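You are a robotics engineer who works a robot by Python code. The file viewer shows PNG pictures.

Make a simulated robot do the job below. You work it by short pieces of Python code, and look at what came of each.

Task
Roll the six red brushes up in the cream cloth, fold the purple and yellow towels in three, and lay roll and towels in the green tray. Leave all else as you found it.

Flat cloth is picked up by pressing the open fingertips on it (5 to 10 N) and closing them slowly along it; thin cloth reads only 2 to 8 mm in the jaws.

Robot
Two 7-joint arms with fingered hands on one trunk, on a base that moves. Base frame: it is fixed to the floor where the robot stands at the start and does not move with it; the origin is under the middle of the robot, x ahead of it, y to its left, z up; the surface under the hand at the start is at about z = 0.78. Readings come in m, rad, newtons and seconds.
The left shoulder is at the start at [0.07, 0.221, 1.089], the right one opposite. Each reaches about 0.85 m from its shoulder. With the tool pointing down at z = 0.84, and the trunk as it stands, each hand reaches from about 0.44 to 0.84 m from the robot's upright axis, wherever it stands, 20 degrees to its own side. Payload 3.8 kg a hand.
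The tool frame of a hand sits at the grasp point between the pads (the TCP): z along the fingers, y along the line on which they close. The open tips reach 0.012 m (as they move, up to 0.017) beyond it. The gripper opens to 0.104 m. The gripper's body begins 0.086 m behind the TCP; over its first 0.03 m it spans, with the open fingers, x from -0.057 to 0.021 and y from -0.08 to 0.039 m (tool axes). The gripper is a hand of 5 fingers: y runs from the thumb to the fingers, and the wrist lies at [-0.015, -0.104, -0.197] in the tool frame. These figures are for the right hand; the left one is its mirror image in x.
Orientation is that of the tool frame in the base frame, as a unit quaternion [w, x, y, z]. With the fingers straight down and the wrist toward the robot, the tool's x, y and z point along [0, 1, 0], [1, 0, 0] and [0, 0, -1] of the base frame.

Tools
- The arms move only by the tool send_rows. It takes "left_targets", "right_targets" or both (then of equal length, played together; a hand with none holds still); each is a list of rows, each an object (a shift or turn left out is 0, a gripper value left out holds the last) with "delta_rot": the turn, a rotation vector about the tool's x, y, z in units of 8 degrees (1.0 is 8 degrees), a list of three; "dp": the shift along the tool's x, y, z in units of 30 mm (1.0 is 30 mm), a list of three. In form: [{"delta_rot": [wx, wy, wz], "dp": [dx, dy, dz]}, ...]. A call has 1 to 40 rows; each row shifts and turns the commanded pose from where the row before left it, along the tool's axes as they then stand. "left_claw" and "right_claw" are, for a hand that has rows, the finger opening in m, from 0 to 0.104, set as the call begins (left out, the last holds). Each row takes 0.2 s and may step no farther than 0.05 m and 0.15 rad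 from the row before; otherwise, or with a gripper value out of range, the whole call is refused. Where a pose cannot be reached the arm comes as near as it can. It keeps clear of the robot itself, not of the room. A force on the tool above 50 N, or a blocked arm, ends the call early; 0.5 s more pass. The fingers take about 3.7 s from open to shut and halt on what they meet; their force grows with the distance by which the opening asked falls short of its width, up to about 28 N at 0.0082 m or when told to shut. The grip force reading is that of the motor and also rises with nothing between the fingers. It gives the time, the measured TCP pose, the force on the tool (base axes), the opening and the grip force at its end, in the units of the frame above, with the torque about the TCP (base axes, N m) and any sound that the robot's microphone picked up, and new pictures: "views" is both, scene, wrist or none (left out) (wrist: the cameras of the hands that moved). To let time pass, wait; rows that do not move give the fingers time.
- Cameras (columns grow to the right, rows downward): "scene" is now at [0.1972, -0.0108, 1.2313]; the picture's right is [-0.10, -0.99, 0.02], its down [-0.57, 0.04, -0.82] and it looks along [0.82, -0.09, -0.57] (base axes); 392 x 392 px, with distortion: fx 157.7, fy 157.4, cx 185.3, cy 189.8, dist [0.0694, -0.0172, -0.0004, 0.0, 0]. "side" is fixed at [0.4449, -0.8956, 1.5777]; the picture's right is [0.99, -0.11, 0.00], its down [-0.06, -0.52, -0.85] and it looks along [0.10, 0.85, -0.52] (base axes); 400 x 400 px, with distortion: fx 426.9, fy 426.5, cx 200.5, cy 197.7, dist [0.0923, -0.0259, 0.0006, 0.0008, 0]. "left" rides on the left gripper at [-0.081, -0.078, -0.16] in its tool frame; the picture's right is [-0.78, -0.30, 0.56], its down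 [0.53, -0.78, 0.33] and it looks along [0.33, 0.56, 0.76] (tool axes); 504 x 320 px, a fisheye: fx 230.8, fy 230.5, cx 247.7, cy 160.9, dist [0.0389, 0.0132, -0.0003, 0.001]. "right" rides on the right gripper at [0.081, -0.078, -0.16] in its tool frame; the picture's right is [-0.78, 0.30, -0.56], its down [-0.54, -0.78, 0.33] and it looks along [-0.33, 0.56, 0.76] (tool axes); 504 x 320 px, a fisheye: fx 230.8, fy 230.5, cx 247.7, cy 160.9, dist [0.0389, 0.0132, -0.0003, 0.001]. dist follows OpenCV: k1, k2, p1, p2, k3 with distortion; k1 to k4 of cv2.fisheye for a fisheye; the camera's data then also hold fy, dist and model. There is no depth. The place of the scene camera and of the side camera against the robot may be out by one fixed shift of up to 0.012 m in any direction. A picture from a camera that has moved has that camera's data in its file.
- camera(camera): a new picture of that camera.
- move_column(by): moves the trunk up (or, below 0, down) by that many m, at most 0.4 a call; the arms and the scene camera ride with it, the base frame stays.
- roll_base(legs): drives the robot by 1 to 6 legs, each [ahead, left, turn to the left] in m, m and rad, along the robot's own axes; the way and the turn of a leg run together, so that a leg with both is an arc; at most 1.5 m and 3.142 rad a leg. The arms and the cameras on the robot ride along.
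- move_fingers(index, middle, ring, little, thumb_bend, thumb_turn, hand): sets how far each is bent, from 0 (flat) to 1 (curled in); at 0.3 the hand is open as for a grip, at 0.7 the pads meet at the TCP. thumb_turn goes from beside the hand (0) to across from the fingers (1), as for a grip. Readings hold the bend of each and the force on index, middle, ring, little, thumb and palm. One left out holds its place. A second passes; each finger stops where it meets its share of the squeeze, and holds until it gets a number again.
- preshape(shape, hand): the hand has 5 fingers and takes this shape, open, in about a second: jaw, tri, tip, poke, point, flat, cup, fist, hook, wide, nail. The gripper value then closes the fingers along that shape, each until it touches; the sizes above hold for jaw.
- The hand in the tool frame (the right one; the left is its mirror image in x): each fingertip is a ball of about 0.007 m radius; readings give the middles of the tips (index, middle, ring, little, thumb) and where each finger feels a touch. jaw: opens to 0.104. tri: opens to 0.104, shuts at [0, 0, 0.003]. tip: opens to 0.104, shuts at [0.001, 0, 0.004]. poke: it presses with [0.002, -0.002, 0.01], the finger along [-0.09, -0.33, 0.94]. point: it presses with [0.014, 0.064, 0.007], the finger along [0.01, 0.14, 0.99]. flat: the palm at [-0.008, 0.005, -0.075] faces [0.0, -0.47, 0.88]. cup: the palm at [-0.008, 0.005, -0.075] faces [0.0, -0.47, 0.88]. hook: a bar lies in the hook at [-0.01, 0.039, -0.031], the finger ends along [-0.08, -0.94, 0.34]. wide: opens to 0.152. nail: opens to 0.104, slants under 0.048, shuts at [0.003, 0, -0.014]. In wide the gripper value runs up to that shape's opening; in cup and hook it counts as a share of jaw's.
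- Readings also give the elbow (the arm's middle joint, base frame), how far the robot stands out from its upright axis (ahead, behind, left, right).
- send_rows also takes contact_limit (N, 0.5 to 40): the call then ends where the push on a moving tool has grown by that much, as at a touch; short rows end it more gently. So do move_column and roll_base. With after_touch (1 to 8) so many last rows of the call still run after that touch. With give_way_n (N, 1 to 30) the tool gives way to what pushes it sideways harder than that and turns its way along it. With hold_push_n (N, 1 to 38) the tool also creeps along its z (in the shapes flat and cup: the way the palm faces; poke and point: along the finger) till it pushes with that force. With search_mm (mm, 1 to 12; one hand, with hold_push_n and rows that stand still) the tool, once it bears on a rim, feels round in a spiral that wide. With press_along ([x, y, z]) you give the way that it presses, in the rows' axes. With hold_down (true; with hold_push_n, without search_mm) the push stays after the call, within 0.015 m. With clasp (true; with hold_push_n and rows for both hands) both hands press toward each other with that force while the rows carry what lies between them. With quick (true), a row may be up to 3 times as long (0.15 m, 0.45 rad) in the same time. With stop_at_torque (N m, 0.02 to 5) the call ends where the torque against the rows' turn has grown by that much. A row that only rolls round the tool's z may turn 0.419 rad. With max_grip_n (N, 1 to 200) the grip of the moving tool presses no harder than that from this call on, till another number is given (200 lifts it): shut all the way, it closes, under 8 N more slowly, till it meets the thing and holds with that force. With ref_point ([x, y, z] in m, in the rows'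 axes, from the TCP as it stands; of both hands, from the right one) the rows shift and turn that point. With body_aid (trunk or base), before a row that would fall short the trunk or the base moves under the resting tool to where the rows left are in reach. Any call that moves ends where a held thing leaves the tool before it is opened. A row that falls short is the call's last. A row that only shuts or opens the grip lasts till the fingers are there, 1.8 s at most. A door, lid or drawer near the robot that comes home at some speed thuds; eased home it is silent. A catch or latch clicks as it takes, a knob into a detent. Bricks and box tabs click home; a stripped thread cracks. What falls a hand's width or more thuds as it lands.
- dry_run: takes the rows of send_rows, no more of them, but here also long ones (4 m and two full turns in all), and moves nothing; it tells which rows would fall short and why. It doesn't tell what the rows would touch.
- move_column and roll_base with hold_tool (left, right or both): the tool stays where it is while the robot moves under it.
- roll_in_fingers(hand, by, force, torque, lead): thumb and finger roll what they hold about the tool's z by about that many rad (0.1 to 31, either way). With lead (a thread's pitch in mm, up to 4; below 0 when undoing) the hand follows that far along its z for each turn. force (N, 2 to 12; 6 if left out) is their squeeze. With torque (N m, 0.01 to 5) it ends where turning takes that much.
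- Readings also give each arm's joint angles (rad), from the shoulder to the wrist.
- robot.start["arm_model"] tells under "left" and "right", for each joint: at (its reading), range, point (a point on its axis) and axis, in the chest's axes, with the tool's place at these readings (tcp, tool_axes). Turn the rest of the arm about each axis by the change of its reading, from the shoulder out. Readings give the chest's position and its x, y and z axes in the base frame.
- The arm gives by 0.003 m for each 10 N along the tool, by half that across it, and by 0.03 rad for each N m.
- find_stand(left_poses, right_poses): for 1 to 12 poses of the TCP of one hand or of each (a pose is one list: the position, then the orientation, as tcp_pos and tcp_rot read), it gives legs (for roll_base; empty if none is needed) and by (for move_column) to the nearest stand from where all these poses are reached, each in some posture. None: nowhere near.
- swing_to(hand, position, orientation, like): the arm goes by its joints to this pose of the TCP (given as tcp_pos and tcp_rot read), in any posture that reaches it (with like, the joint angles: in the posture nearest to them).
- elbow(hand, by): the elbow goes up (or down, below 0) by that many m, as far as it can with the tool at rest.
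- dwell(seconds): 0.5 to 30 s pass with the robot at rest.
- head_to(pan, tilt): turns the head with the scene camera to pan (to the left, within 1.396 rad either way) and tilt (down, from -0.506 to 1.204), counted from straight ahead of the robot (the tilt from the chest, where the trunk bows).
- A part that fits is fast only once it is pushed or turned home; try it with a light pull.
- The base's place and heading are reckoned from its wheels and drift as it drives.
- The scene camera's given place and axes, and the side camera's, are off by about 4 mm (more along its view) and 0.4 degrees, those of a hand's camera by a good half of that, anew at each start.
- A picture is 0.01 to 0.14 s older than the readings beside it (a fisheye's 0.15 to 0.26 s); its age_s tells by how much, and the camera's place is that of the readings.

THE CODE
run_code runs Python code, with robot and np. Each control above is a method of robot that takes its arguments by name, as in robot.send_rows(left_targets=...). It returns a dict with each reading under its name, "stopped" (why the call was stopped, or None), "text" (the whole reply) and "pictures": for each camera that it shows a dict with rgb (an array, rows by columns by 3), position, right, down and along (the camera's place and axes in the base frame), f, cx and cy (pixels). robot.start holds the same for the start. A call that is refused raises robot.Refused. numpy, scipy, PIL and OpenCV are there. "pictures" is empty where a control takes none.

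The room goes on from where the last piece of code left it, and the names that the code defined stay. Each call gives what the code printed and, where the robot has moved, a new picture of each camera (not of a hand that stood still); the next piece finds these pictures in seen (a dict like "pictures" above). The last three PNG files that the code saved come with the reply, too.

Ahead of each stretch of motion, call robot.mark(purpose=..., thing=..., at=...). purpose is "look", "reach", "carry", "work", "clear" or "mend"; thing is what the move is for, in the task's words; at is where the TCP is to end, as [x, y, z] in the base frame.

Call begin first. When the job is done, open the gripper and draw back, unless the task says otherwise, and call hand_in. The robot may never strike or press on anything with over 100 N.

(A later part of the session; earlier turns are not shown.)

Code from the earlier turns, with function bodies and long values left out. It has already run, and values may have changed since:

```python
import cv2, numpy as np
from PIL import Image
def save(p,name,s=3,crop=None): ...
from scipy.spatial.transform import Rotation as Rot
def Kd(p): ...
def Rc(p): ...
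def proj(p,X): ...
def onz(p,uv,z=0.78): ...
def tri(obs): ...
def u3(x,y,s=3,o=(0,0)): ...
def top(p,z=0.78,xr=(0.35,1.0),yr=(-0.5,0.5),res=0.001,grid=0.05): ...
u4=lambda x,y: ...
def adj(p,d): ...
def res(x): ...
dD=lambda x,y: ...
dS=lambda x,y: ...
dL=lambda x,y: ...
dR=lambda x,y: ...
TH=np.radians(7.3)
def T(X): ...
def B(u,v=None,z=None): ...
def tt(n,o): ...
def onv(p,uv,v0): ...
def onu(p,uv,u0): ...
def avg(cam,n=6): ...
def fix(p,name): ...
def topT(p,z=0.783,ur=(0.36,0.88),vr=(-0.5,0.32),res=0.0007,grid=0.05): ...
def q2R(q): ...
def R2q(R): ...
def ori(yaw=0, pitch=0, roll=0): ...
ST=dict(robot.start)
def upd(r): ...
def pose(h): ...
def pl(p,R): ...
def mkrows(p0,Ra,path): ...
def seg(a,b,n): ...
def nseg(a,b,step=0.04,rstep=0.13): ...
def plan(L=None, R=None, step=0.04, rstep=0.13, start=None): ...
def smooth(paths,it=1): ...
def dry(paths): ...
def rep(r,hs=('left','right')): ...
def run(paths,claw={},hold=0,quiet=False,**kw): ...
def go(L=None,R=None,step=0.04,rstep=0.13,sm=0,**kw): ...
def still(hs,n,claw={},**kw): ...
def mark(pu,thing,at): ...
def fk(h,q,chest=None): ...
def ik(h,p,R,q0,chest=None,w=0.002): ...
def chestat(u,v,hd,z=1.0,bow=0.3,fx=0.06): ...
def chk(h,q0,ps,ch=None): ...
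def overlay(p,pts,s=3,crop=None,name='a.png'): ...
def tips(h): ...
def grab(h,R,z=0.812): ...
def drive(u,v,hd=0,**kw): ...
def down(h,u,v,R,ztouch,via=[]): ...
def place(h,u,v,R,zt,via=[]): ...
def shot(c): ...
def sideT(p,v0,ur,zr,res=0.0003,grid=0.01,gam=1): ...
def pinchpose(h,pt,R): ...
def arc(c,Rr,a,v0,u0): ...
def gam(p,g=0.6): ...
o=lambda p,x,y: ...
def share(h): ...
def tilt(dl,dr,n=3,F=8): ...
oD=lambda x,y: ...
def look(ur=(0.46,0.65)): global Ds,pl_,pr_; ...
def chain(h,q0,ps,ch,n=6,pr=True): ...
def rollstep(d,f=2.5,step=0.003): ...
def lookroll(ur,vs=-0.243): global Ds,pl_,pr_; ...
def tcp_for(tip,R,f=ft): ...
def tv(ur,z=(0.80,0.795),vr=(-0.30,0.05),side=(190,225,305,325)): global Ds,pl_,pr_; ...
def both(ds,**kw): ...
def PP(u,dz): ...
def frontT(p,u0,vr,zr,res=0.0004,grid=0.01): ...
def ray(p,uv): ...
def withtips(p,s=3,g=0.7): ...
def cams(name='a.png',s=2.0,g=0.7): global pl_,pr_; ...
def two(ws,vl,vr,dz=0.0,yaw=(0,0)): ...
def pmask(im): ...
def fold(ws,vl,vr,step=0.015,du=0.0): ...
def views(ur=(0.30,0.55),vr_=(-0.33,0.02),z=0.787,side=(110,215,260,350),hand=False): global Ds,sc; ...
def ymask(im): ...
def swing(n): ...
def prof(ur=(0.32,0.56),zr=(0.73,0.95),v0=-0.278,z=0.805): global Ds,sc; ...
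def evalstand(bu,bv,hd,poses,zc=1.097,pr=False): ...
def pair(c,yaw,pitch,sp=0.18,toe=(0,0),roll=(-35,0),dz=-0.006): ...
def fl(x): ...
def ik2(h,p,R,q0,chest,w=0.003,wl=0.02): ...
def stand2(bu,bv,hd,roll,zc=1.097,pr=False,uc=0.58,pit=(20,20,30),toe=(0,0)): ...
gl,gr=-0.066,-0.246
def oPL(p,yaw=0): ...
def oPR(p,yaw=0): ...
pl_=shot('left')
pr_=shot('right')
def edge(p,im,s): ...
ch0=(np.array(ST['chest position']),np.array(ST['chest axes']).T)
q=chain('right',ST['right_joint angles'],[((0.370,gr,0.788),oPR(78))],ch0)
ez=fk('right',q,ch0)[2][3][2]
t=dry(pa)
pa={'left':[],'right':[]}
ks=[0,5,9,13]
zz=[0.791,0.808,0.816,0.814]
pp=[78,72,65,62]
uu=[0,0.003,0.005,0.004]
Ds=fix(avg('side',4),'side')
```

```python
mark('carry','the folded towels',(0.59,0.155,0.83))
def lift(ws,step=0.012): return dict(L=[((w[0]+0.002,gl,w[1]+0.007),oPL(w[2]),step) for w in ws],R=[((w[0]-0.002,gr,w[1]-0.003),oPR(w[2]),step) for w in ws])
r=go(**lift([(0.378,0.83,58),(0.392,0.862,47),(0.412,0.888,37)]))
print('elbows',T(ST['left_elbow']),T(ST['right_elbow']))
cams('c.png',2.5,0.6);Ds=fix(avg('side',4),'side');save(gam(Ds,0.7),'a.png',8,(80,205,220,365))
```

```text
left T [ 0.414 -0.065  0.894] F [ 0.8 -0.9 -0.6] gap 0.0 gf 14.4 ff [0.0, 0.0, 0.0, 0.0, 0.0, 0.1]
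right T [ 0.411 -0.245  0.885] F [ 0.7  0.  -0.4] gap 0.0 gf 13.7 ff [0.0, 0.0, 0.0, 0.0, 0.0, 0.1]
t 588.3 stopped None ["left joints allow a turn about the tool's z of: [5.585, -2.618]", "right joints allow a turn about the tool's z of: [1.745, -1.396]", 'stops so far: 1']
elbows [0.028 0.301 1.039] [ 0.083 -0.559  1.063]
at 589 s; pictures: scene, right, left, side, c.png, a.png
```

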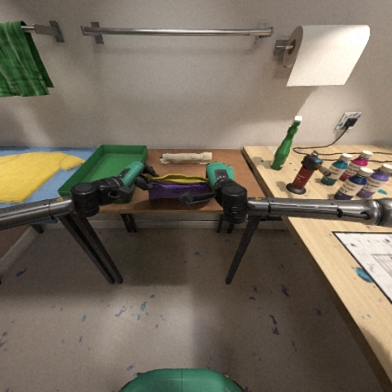

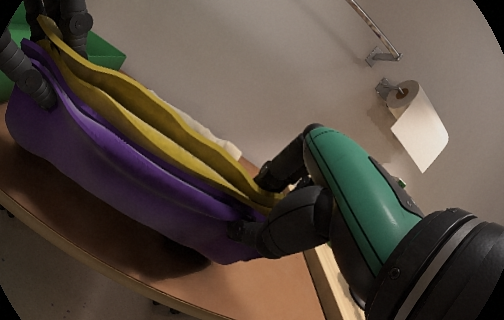

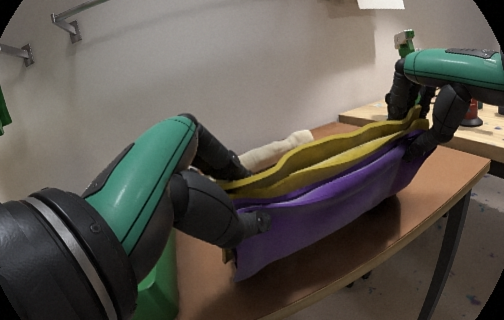

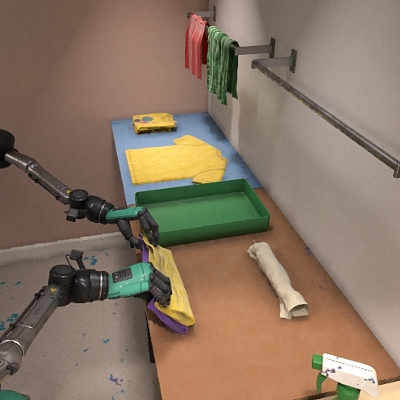

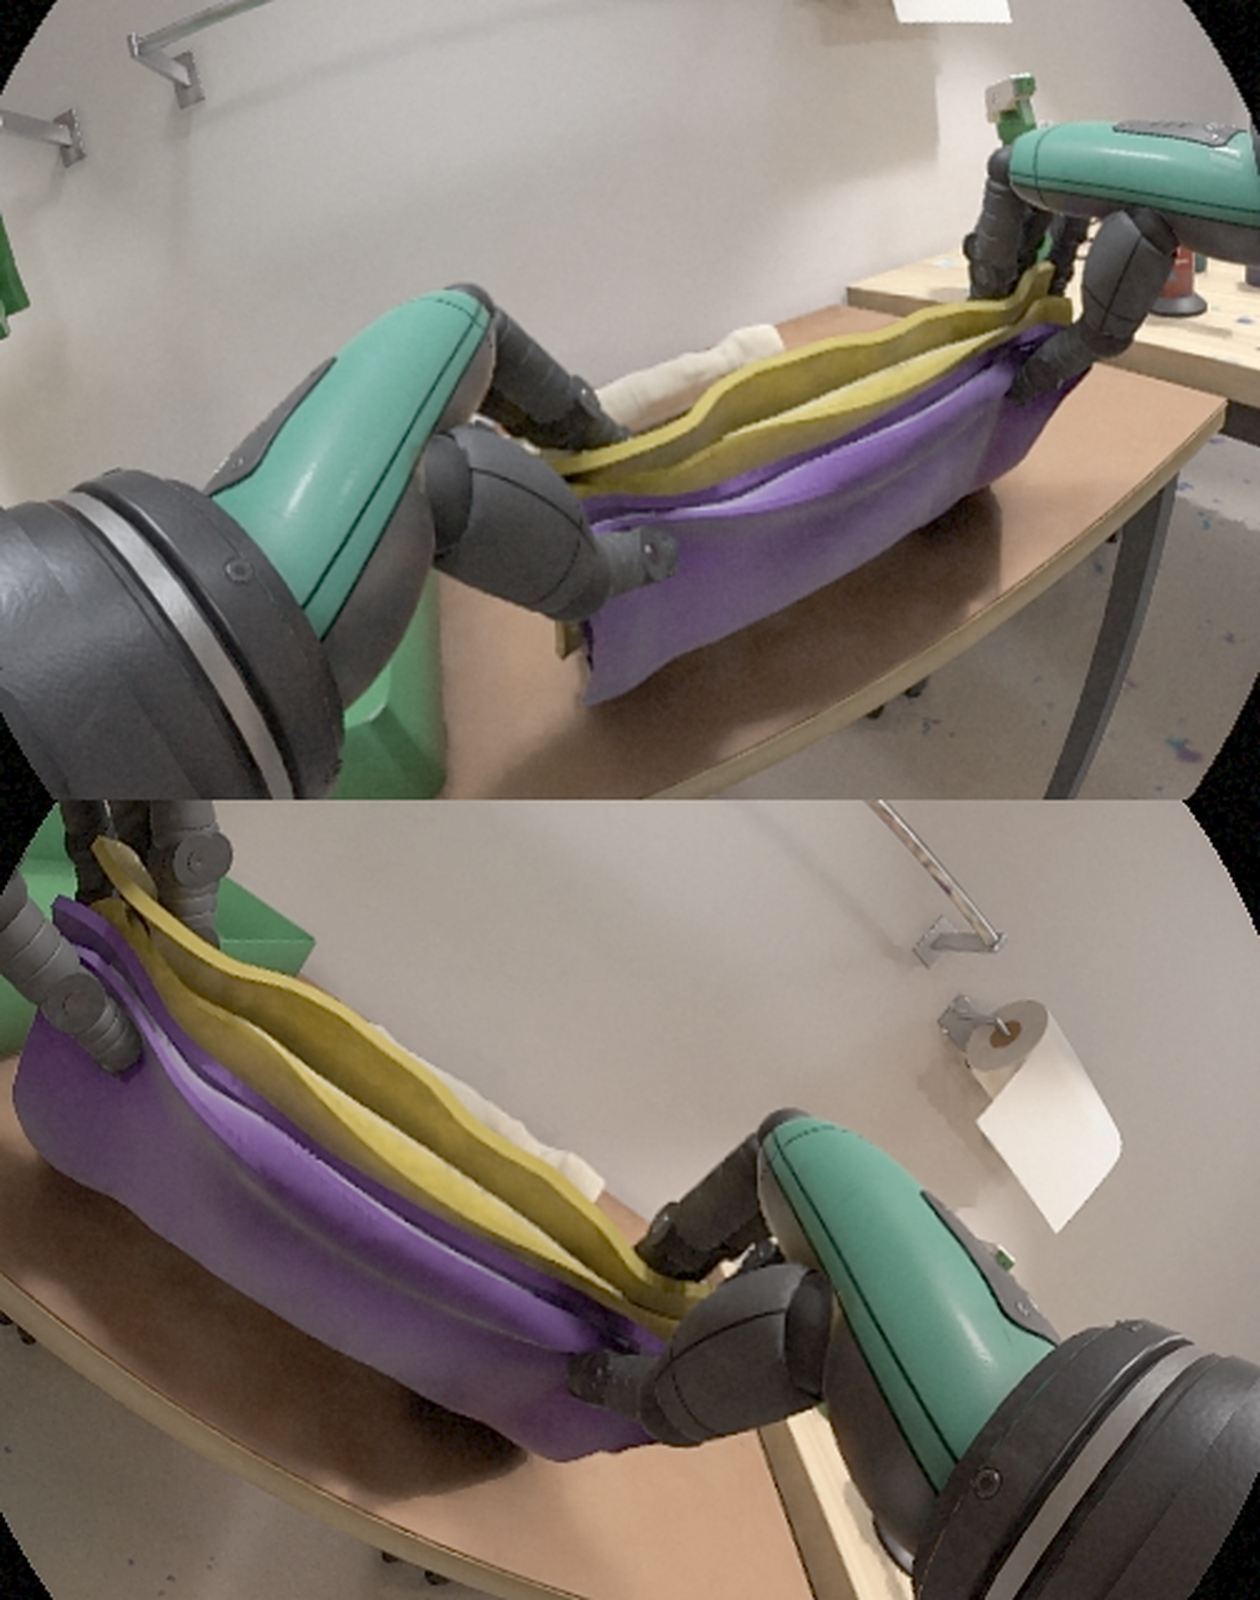

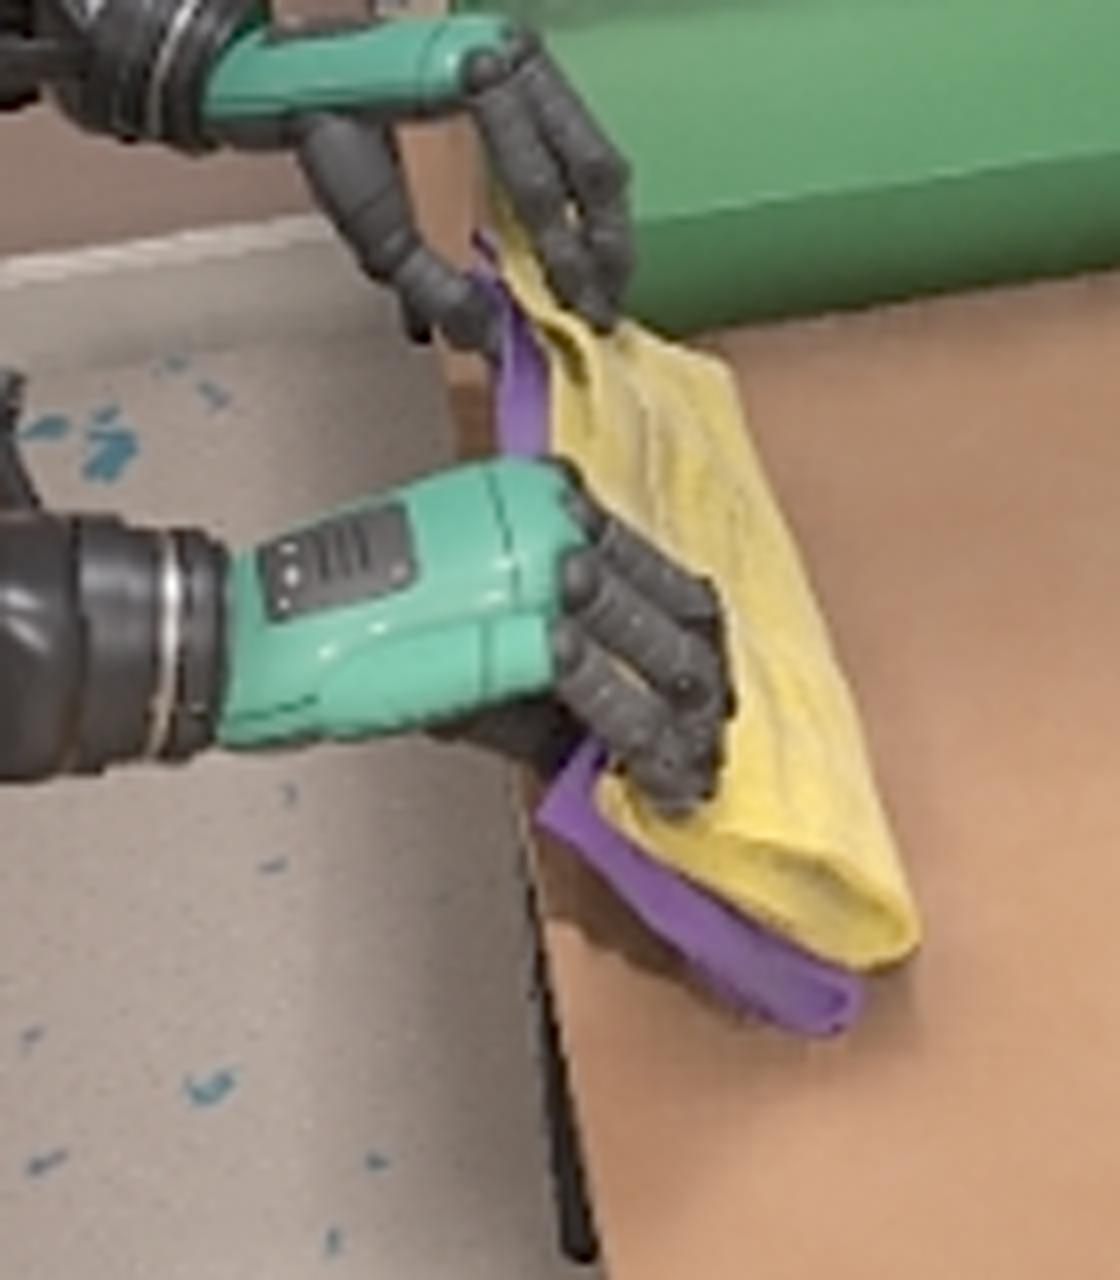

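```python
def pairS(c,yaw,pitch,sp=0.18,dz=0.010):
    n=np.array([-np.sin(np.radians(yaw)),np.cos(np.radians(yaw)),0]);c=np.array(c,float)
    return (c+n*sp/2+[0,0,0.7*dz],oPL(pitch,yaw)),(c-n*sp/2-[0,0,0.3*dz],oPR(pitch,yaw))
def basepose():
    x,y,th=ST['robot x, y, heading'];return T([x,y,0]),np.degrees(th-TH)
def pre(c,yaw,tg):
    b0,h0=basepose();d=np.array(c,float)-[tg[0],tg[1],0]
    return b0+Rot.from_rotvec([0,0,np.radians(h0-tg[2])]).apply(d),yaw+h0-tg[2]
def pp2(ws,step=0.025,f=pairS):
    P=[f(*w[:3]) for w in ws];return dict(L=[(a[0],a[1],w[3] if len(w)>3 else step) for (a,b),w in zip(P,ws)],R=[(b[0],b[1],w[3] if len(w)>3 else step) for (a,b),w in zip(P,ws)])
first=[((0.43,-0.156,0.925),0,26,0.014),((0.43,-0.17,0.97),8,22)]
for tg in [(0.01,-0.10,38),(0.0,-0.11,42),(-0.01,-0.11,35)]:
    K=[((0.585,0.195,1.0),88,20),((0.595,0.24,0.915),90,20),((0.595,0.205,0.875),90,26),((0.595,0.158,0.832),90,33)]
    ws=first+[pre(c,y,tg)+(p_,) for c,y,p_ in K]
    pa=plan(**pp2(ws));print(tg,np.round(ws[2][0],3),ws[2][1],len(pa['left']));print(dry(pa)[:700])
```

```text
(0.01, -0.1, 38) [ 0.421 -0.271  1.   ] 50.1484513367007 22
every row is in reach
left fingertips at the last pose, as now bent (base frame): [[0.372, -0.206, 0.841], [0.364, -0.196, 0.834], [0.349, -0.187, 0.828], [0.334, -0.175, 0.832], [0.356, -0.222, 0.825]]
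right fingertips at the last pose, as now bent (base frame): [[0.519, -0.291, 0.827], [0.531, -0.299, 0.827], [0.544, -0.311, 0.828], [0.554, -0.323, 0.84], [0.512, -0.312, 0.814]]
(0.0, -0.11, 42) [ 0.425 -0.314  1.   ] 46.1484513367007 23
every row is in reach
left fingertips at the last pose, as now bent (base frame): [[0.383, -0.243, 0.841], [0.375, -0.232, 0.834], [0.361, -0.222, 0.829], [0.347, -0.21, 0.832], [0.366, -0.257, 0.826]]
right fingertips at the last pose, as now bent (base frame): [[0.523, -0.337, 0.827], [0.535, -0.346, 0.826], [0.547, -0.359, 0.828], [0.557, -0.372, 0.84], [0.514, -0.358, 0.814]]
(-0.01, -0.11, 35) [ 0.448 -0.241  1.   ] 53.1484513367007 22
every row is in reach
left fingertips at the last pose, as now bent (base frame): [[0.396, -0.177, 0.841], [0.387, -0.167, 0.834], [0.372, -0.159, 0.828], [0.356, -0.148, 0.832], [0.38, -0.193, 0.825]]
right fingertips at the last pose, as now bent (base frame): [[0.546, -0.254, 0.827], [0.559, -0.261, 0.826], [0.572, -0.272, 0.828], [0.583, -0.285, 0.84], [0.54, -0.276, 0.814]]
at 589 s; pictures: scene, side
```

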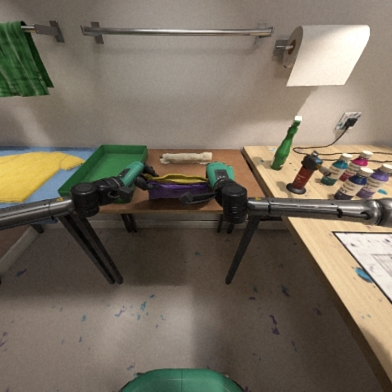

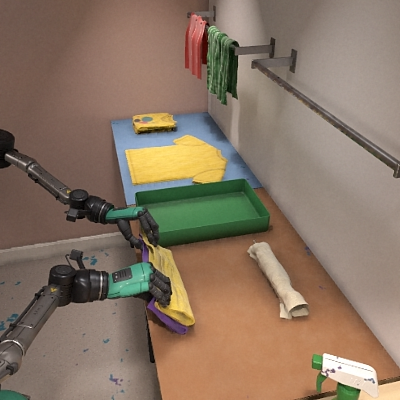

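```python
tg=(0.0,-0.098,37)
ws=first+[pre((0.585,0.195,1.0),88,tg)+(20,)]
pa=smooth(plan(**pp2(ws)),1);r=run(pa);print('elbows',T(ST['left_elbow']),T(ST['right_elbow']))
cams('c.png',2.0,0.7)
if not r['stopped'] and min(ST['left_grasp_force'],ST['right_grasp_force'])>10:
    r=drive(*tg);print('elbows',T(ST['left_elbow']),T(ST['right_elbow']),ST['stands out'])
    print(T(pose('left')[0]),T(pose('right')[0]))
cams('c.png',2.0,0.7);Ds=fix(avg('side',4),'side');save(gam(Ds,0.8),'a.png',5,(80,70,330,300))
```

```text
left T [ 0.361 -0.212  1.008] F [ 2.3 -1.1 -0.4] gap 0.0 gf 14.5 ff [0.0, 0.0, 0.0, 0.1, 0.0, 0.0]
right T [ 0.5   -0.325  0.996] F [-0.7  0.6 -0.3] gap 0.0 gf 14.1 ff [0.0, 0.1, 0.0, 0.0, 0.0, 0.1]
t 591.3 stopped None ["left joints allow a turn about the tool's z of: [4.538, -0.873]", "right joints allow a turn about the tool's z of: [2.618, -0.524]", 'stops so far: 1']
elbows [0.134 0.08  1.185] [ 0.097 -0.543  1.098]
left T [0.491 0.198 1.008] F [ 2.3  0.2 -0.4] gap 0.0 gf 14.2 ff [0.0, 0.0, 0.1, 0.1, 0.0, 0.0]
right T [0.671 0.192 0.996] F [-0.9 -0.2 -0.4] gap 0.0 gf 14.3 ff [0.0, 0.1, 0.0, 0.0, 0.1, 0.0]
t 595.4 stopped None ['stops so far: 1']
base [-0.002 -0.1    0.   ] 37.046933343125716
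elbows [0.134 0.294 1.185] [ 0.479 -0.226  1.099] [0.76, 0.39, 0.36, 0.45]
[0.491 0.198 1.008] [0.671 0.192 0.996]
at 596 s; pictures: scene, right, left, side, c.png, a.png
```

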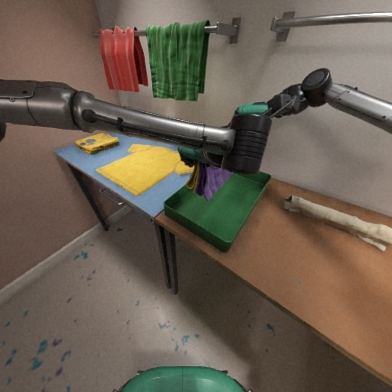

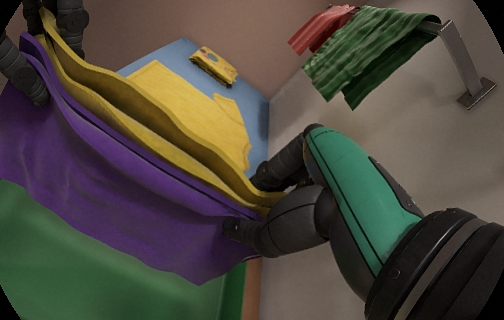

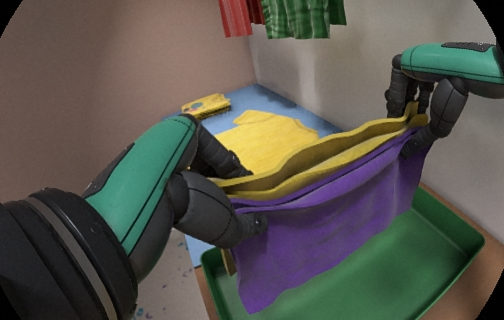

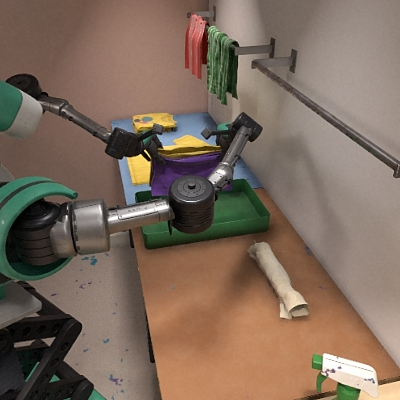

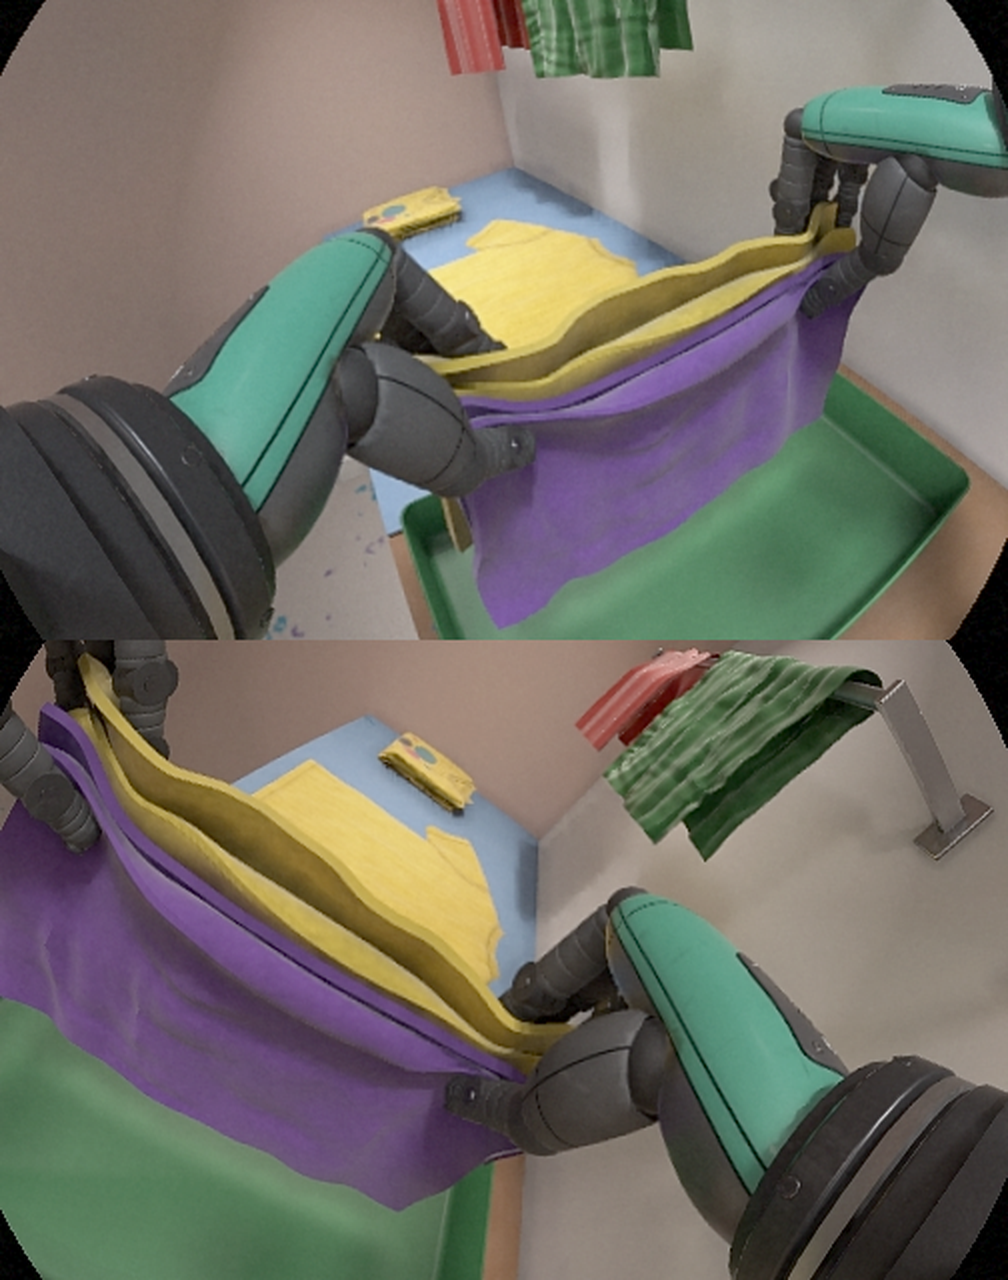

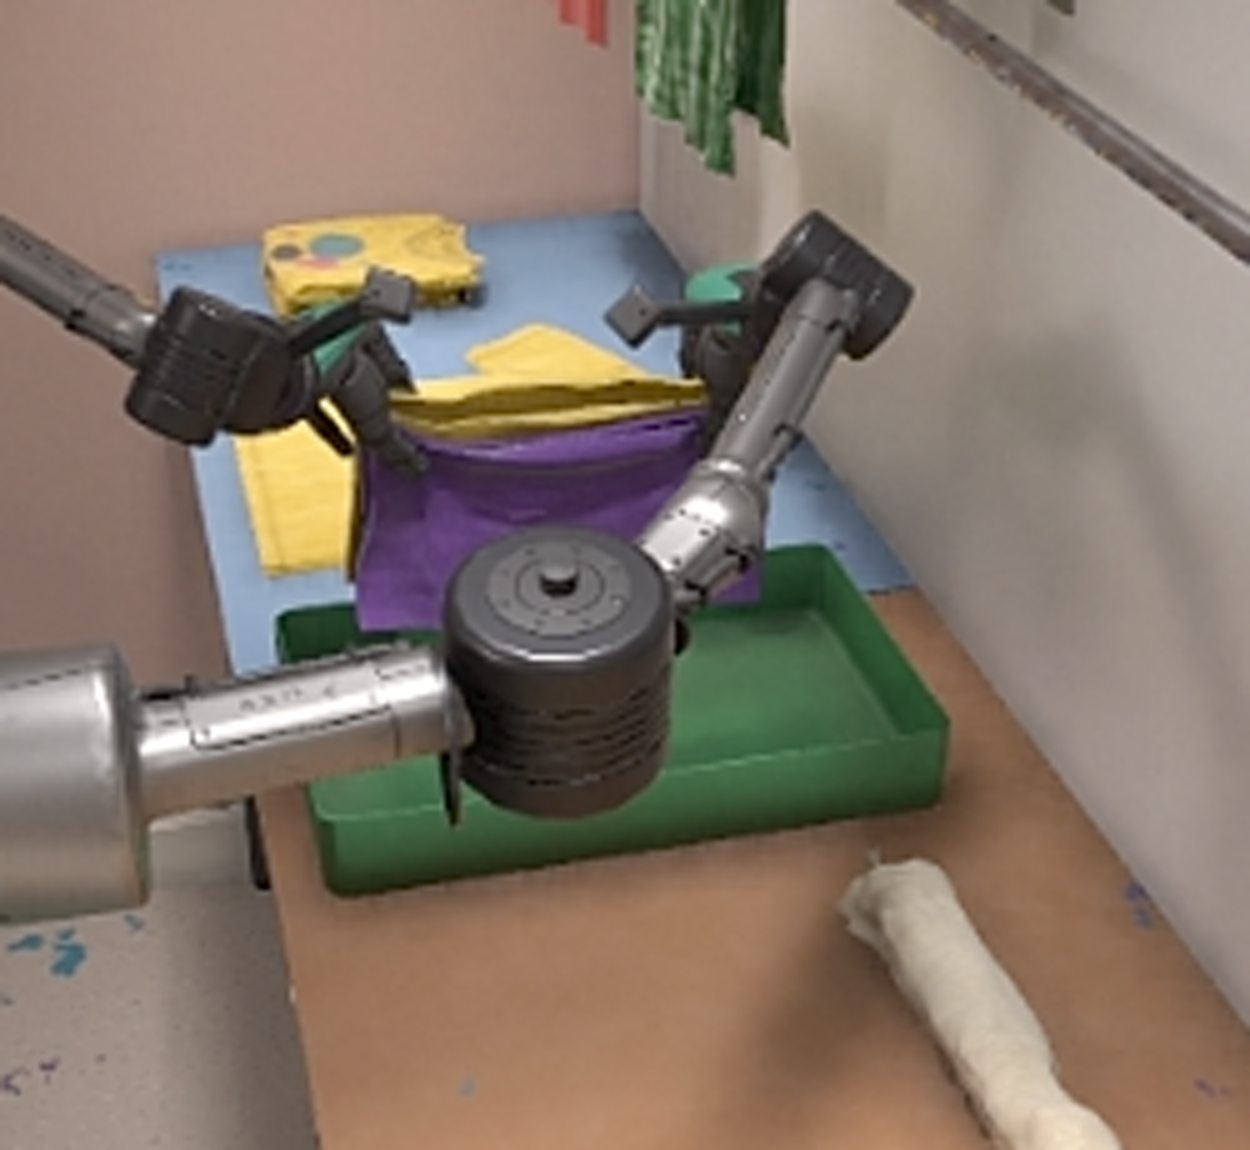

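```python
print(basepose())
print(pose('left')[0],pose('right')[0])
p=shot('scene'); save(p,'sc.png',2.5)
p2=shot('side'); save(p2,'sd.png',2.5)
cams('h.png',2,0.7)
```

```text
(array([-0.002, -0.1  ,  0.   ]), np.float64(37.046933343125716))
[0.462 0.258 1.008] [0.641 0.275 0.996]
at 596 s; pictures: sc.png, sd.png, h.png
```

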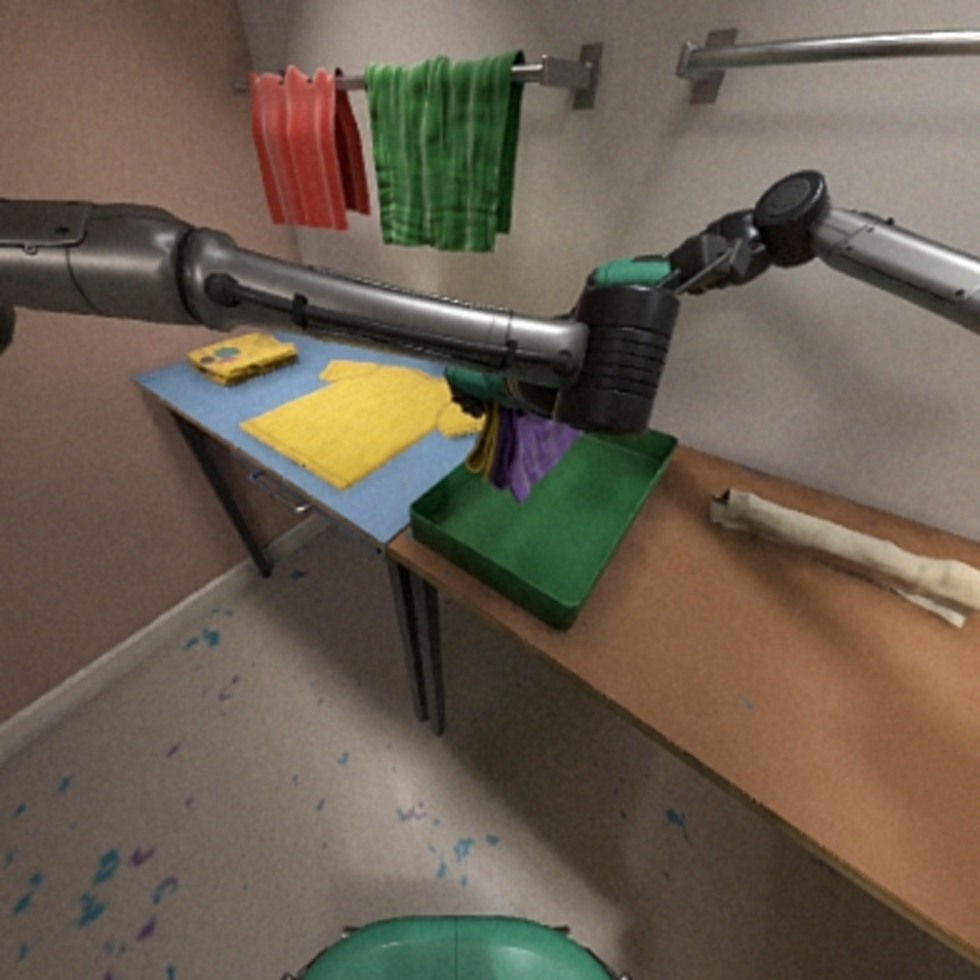

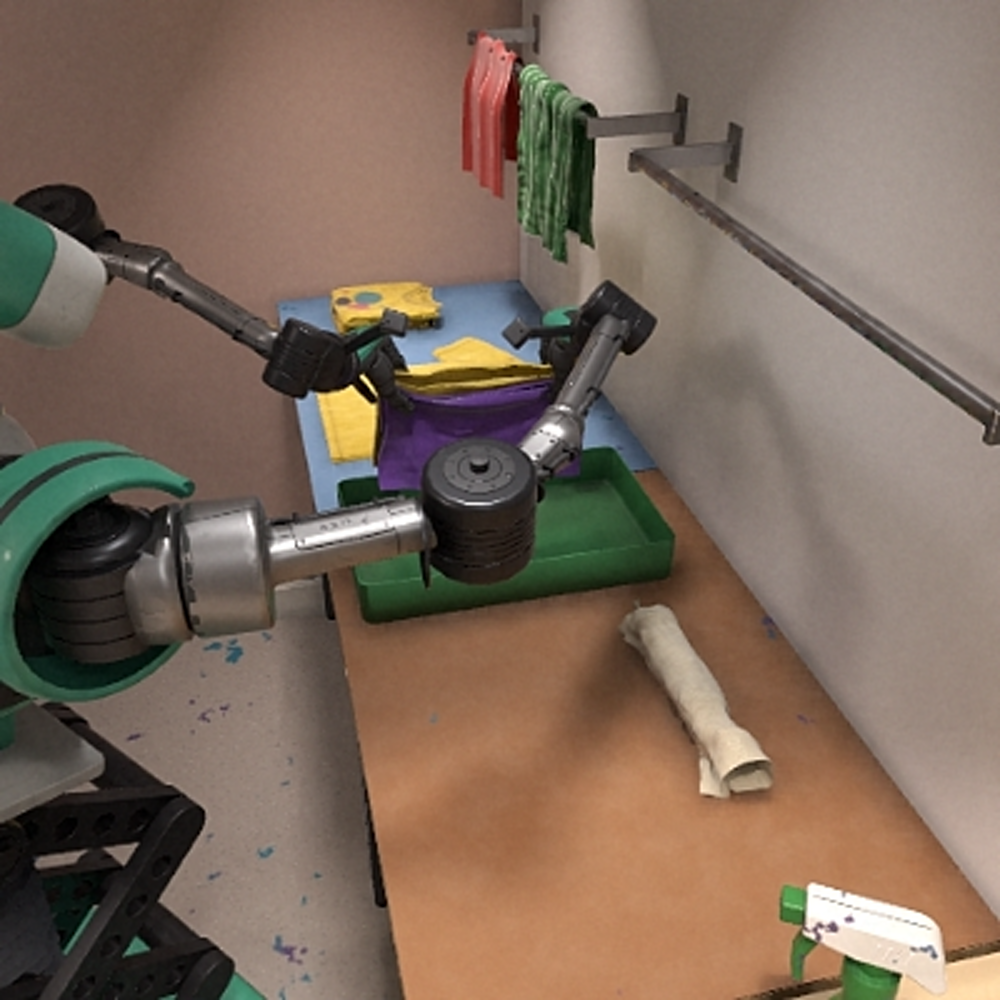

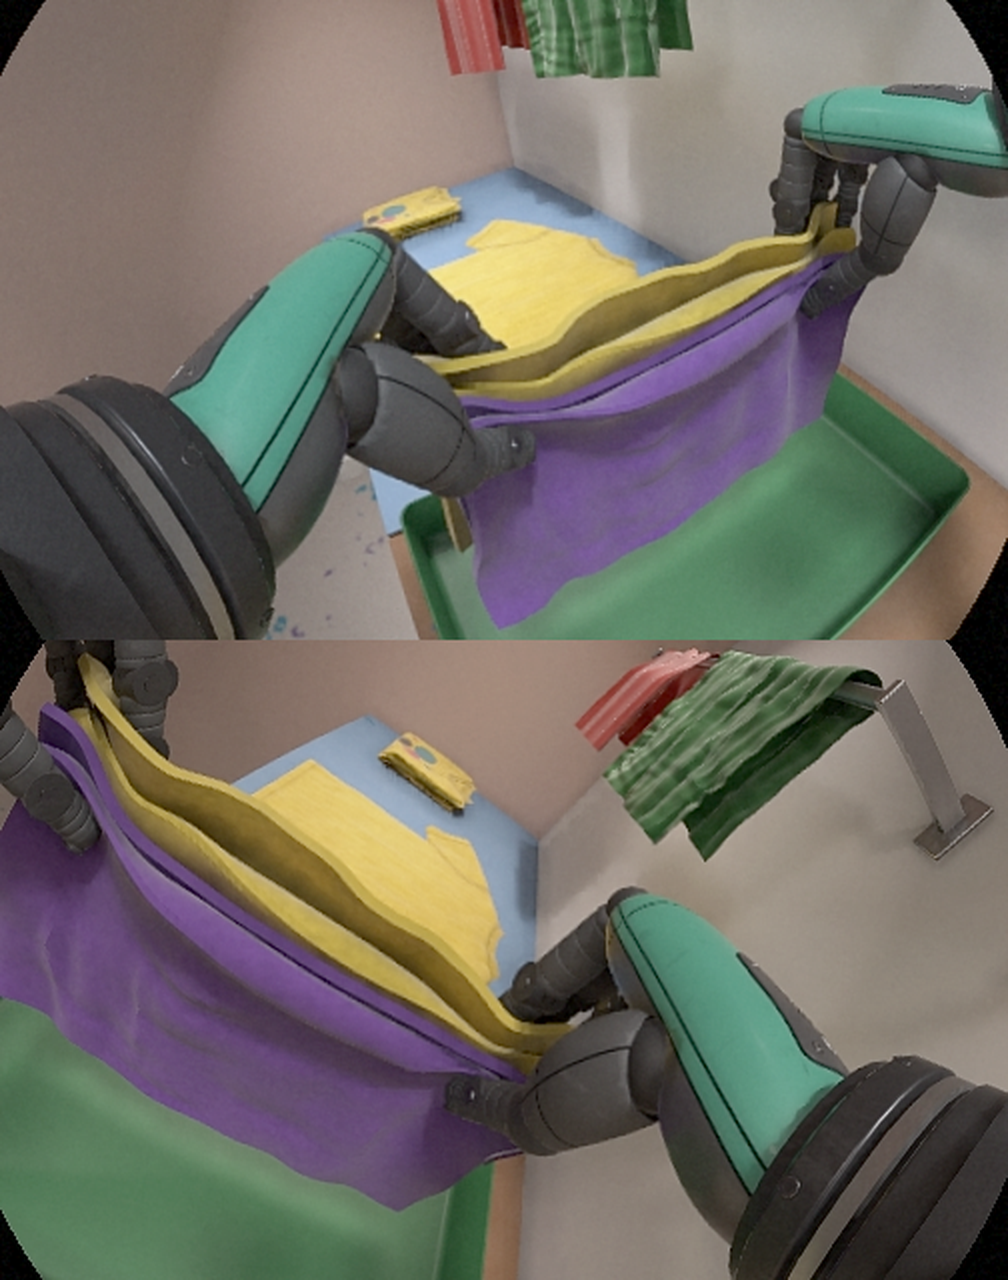

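```python
ps=fix(avg('scene',4),'scene');Ds=fix(avg('side',3),'side')
ims=[topT(gam(q,0.8),0.843,(0.35,0.87),(-0.02,0.34),0.0007,0.05) for q in (ps,pl_,pr_,Ds)]
Image.fromarray(np.vstack([np.hstack(ims[:2]),np.hstack(ims[2:])])).save('a.png')
```

```text
at 596 s; pictures: a.png
```

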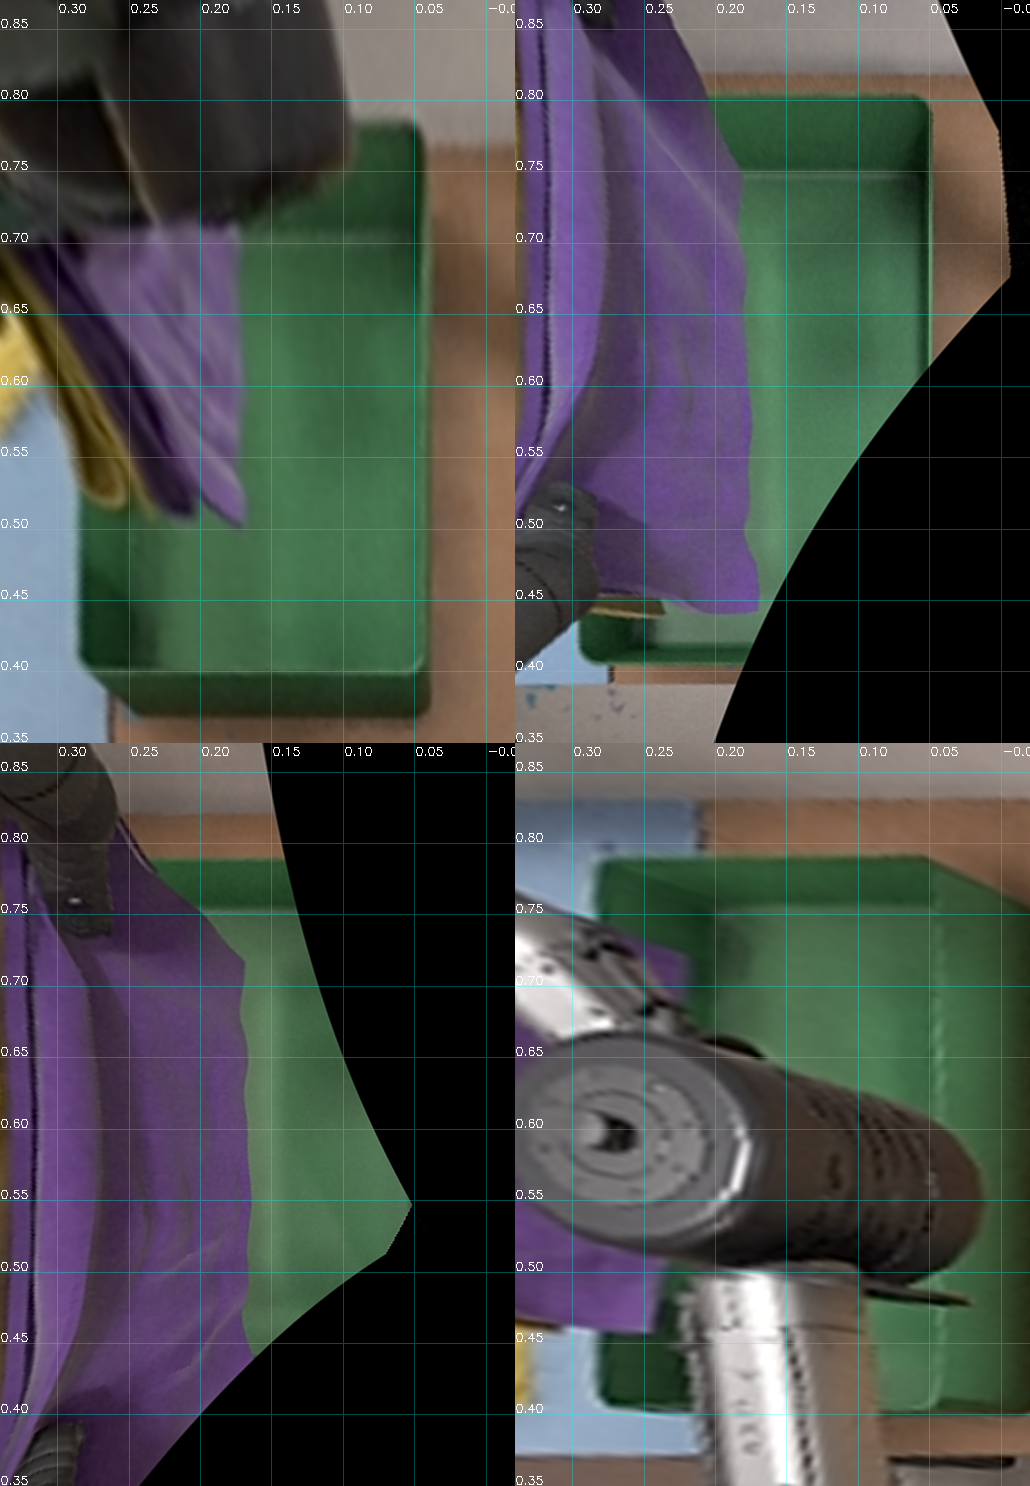

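```python
tt('purple flap near',[(ps,(521/2.5,501/2.5)),(pl_,(503/2,628/2)),(Ds,(379/2.5,489/2.5))])
tt('yellow near',[(ps,(480/2.5,474/2.5)),(pl_,(462/2,551/2))])
tt('purple flap far',[(pr_,(399/2,(1210-640)/2)),(Ds,(579/2.5,474/2.5)),(pl_,(824/2,415/2))])
save(gam(ps,0.7),'a.png',9,(170,135,250,215))
for h in('left','right'): print(h,T(pose(h)[0]),[T(t) for t in tips(h)],ST[h+'_finger_gap'],ST[h+'_grasp_force'])
print([k for k in ST])
```

```text
purple flap near [0.426 0.201 0.904] table [0.448 0.145 0.904] [0.0035, 0.0033, 0.0015]
yellow near [0.417 0.252 0.915] table [0.446 0.197 0.915] [0.0014, 0.0014]
purple flap far [0.676 0.245 0.885] table [0.702 0.157 0.885] [0.0042, 0.0032, 0.0072]
left [0.491 0.198 1.008] [array([0.498, 0.203, 1.007]), array([0.485, 0.207, 0.999]), array([0.468, 0.206, 0.993]), array([0.449, 0.21 , 0.999]), array([0.487, 0.18 , 0.996])] 0.0 14.2
right [0.671 0.192 0.996] [array([0.663, 0.197, 0.993]), array([0.682, 0.196, 0.993]), array([0.698, 0.193, 0.995]), array([0.714, 0.19 , 1.007]), array([0.666, 0.173, 0.984])] 0.0 14.3
['stopped', 'text', 't', 'left_tcp_pos', 'left_tcp_rot', 'left_force', 'left_torque', 'left_finger_gap', 'left_grasp_force', 'left_shape', 'left_bend', 'left_finger forces', 'left_fingertips', 'left_joint angles', 'left_elbow', 'right_tcp_pos', 'right_tcp_rot', 'right_force', 'right_torque', 'right_finger_gap', 'right_grasp_force', 'right_shape', 'right_bend', 'right_finger forces', 'right_fingertips', 'right_joint angles', 'right_elbow', 'trunk travel left (down, up)', 'robot x, y, heading', 'stands out', 'chest position', 'chest axes', 'head pan, tilt', 'pictures', 'arm_model', "left joints allow a turn about the tool's z of", 'stopped in row 8 (left hand)', 'left_mean force', 'left_touch', 'right_mean force', "right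 joints allow a turn about the tool's z of", 'right_touch', 'stopped in row 6 (right hand)', 'stopped in row 4 (right hand)', 'stopped in row 7 (right hand)', 'stopped in row 3 (right hand)', 'stopped in row 2 (right hand)', 'stopped in row 5 (left hand)', 'stopped in row 7 (left hand)', 'stopped in row 3 (left hand)', 'stopped in row 6 (left hand)', 'left hand out of reach, approached as far as the arm can', 'stopped in row 5 (right hand)', 'stopped in row 15 (right hand)', 'stopped in row 8 (right hand)', 'taken', 'the right forearm leant on something, up to 16 N', 'stops so far', 'stopped in row 17 (right hand)']
at 596 s; pictures: a.png
```

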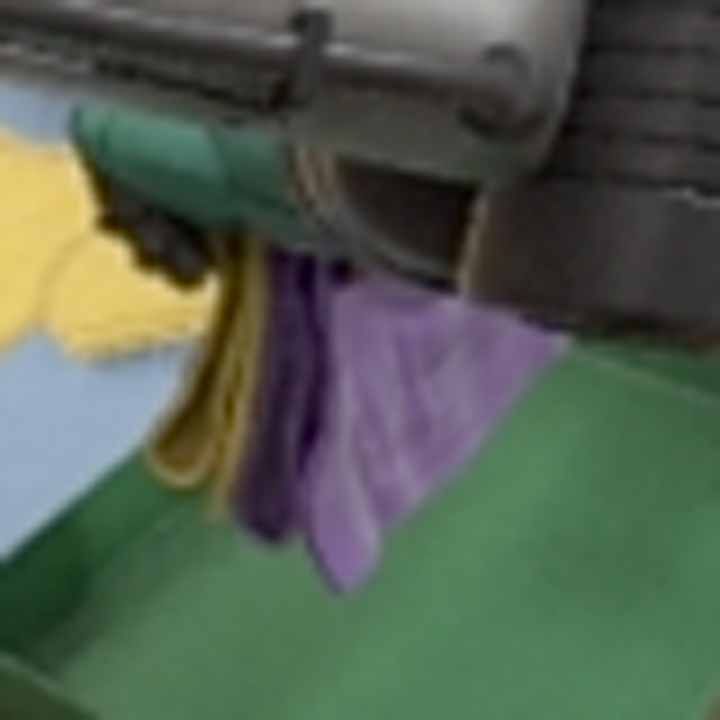

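```python
def J(h): return np.round(ST[h+'_joint angles'],2)
print(J('left'),J('right'))
am=robot.start['arm_model']
print([np.round(j['range'],2) for j in (am['left']['joints'] if 'joints' in am['left'] else [])] or am['left'].keys())
for pf in (15,5,-5,-15):
    ws=[((0.595,0.125,0.95),90,20),((0.595,0.10,0.905),90,18),((0.595,0.078,0.90),90,15),((0.595,0.115,0.865),90,(15+pf)/2),((0.595,0.15,0.84),90,pf),((0.595,0.18,0.815),90,pf)]
    pa=plan(**pp2(ws))
    print(pf,dry(pa))
```

```text
[ 2.13  0.14 -1.78  1.75  0.84 -1.73  2.44] [ 1.8   0.72 -1.42  1.05  2.13 -0.92 -0.76]
dict_keys(['at', 'range', 'point', 'axis', 'slides', 'tcp', 'tool_axes'])
15 every row is in reach
left fingertips at the last pose, as now bent (base frame): [[0.484, 0.248, 0.821], [0.47, 0.25, 0.813], [0.454, 0.247, 0.808], [0.435, 0.246, 0.812], [0.478, 0.223, 0.812]]
right fingertips at the last pose, as now bent (base frame): [[0.647, 0.269, 0.808], [0.666, 0.271, 0.808], [0.682, 0.271, 0.811], [0.699, 0.271, 0.824], [0.654, 0.246, 0.802]]
5 every row is in reach
left fingertips at the last pose, as now bent (base frame): [[0.484, 0.248, 0.82], [0.47, 0.248, 0.812], [0.454, 0.244, 0.808], [0.435, 0.244, 0.811], [0.478, 0.222, 0.816]]
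right fingertips at the last pose, as now bent (base frame): [[0.647, 0.268, 0.807], [0.666, 0.27, 0.807], [0.682, 0.27, 0.811], [0.698, 0.273, 0.824], [0.654, 0.244, 0.805]]
-5 every row is in reach
left fingertips at the last pose, as now bent (base frame): [[0.484, 0.247, 0.819], [0.47, 0.246, 0.811], [0.454, 0.241, 0.807], [0.435, 0.242, 0.811], [0.478, 0.221, 0.819]]
right fingertips at the last pose, as now bent (base frame): [[0.648, 0.267, 0.807], [0.666, 0.269, 0.807], [0.683, 0.27, 0.811], [0.698, 0.275, 0.824], [0.654, 0.243, 0.809]]
-15 right hand would fall short: row 16 (row 16: the arm is stretched; short by 0.02 m and 0.0 rad; the last pose is in reach with the trunk moved by -0.15 m; with body_aid the robot looks for a place from which the rows are in reach)
left fingertips at the last pose, as now bent (base frame): [[0.484, 0.247, 0.819], [0.47, 0.244, 0.81], [0.454, 0.239, 0.808], [0.435, 0.24, 0.811], [0.478, 0.221, 0.823]]
right fingertips at the last pose, as now bent (base frame): [[0.648, 0.266, 0.806], [0.667, 0.268, 0.807], [0.683, 0.27, 0.811], [0.698, 0.277, 0.823], [0.655, 0.243, 0.813]]
at 596 s; pictures: scene, side
```

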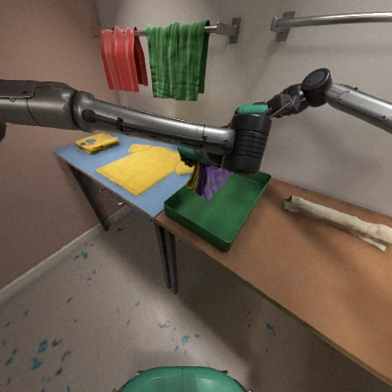

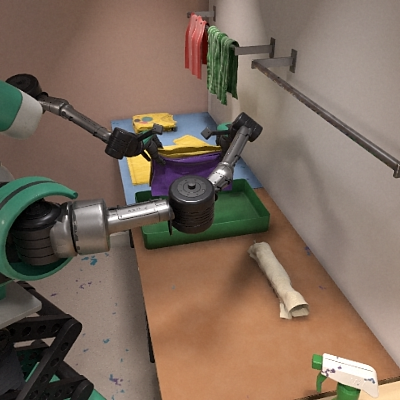

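```python
mark('carry','the folded towels',(0.51,0.18,0.82))
pa=smooth(plan(**pp2([((0.598,0.135,0.955),90,18),((0.60,0.105,0.918),90,15,0.02),((0.60,0.085,0.908),90,14,0.012)])),1)
print(dry(pa)[:60])
r=run(pa,hold=2)
ps=fix(avg('scene',4),'scene');Ds=fix(avg('side',3),'side')
save(gam(ps,0.7),'b.png',8,(160,150,280,270));cams('a.png',2,0.7)
```

```text
every row is in reach
left fingertips at the last pose, as n
left T [0.51  0.085 0.915] F [ 2.6  0.3 -0.2] gap 0.0 gf 13.8 ff [0.1, 0.1, 0.0, 0.0, 0.0, 0.0]
right T [0.69  0.085 0.905] F [-1.  -0.1 -0.4] gap 0.0 gf 14.1 ff [0.0, 0.0, 0.0, 0.0, 0.1, 0.0]
t 598.0 stopped None ["left joints allow a turn about the tool's z of: [6.283, -0.698]", "right joints allow a turn about the tool's z of: [3.142, -0.698]", 'stops so far: 1']
at 598 s; pictures: scene, right, left, side, b.png, a.png
```

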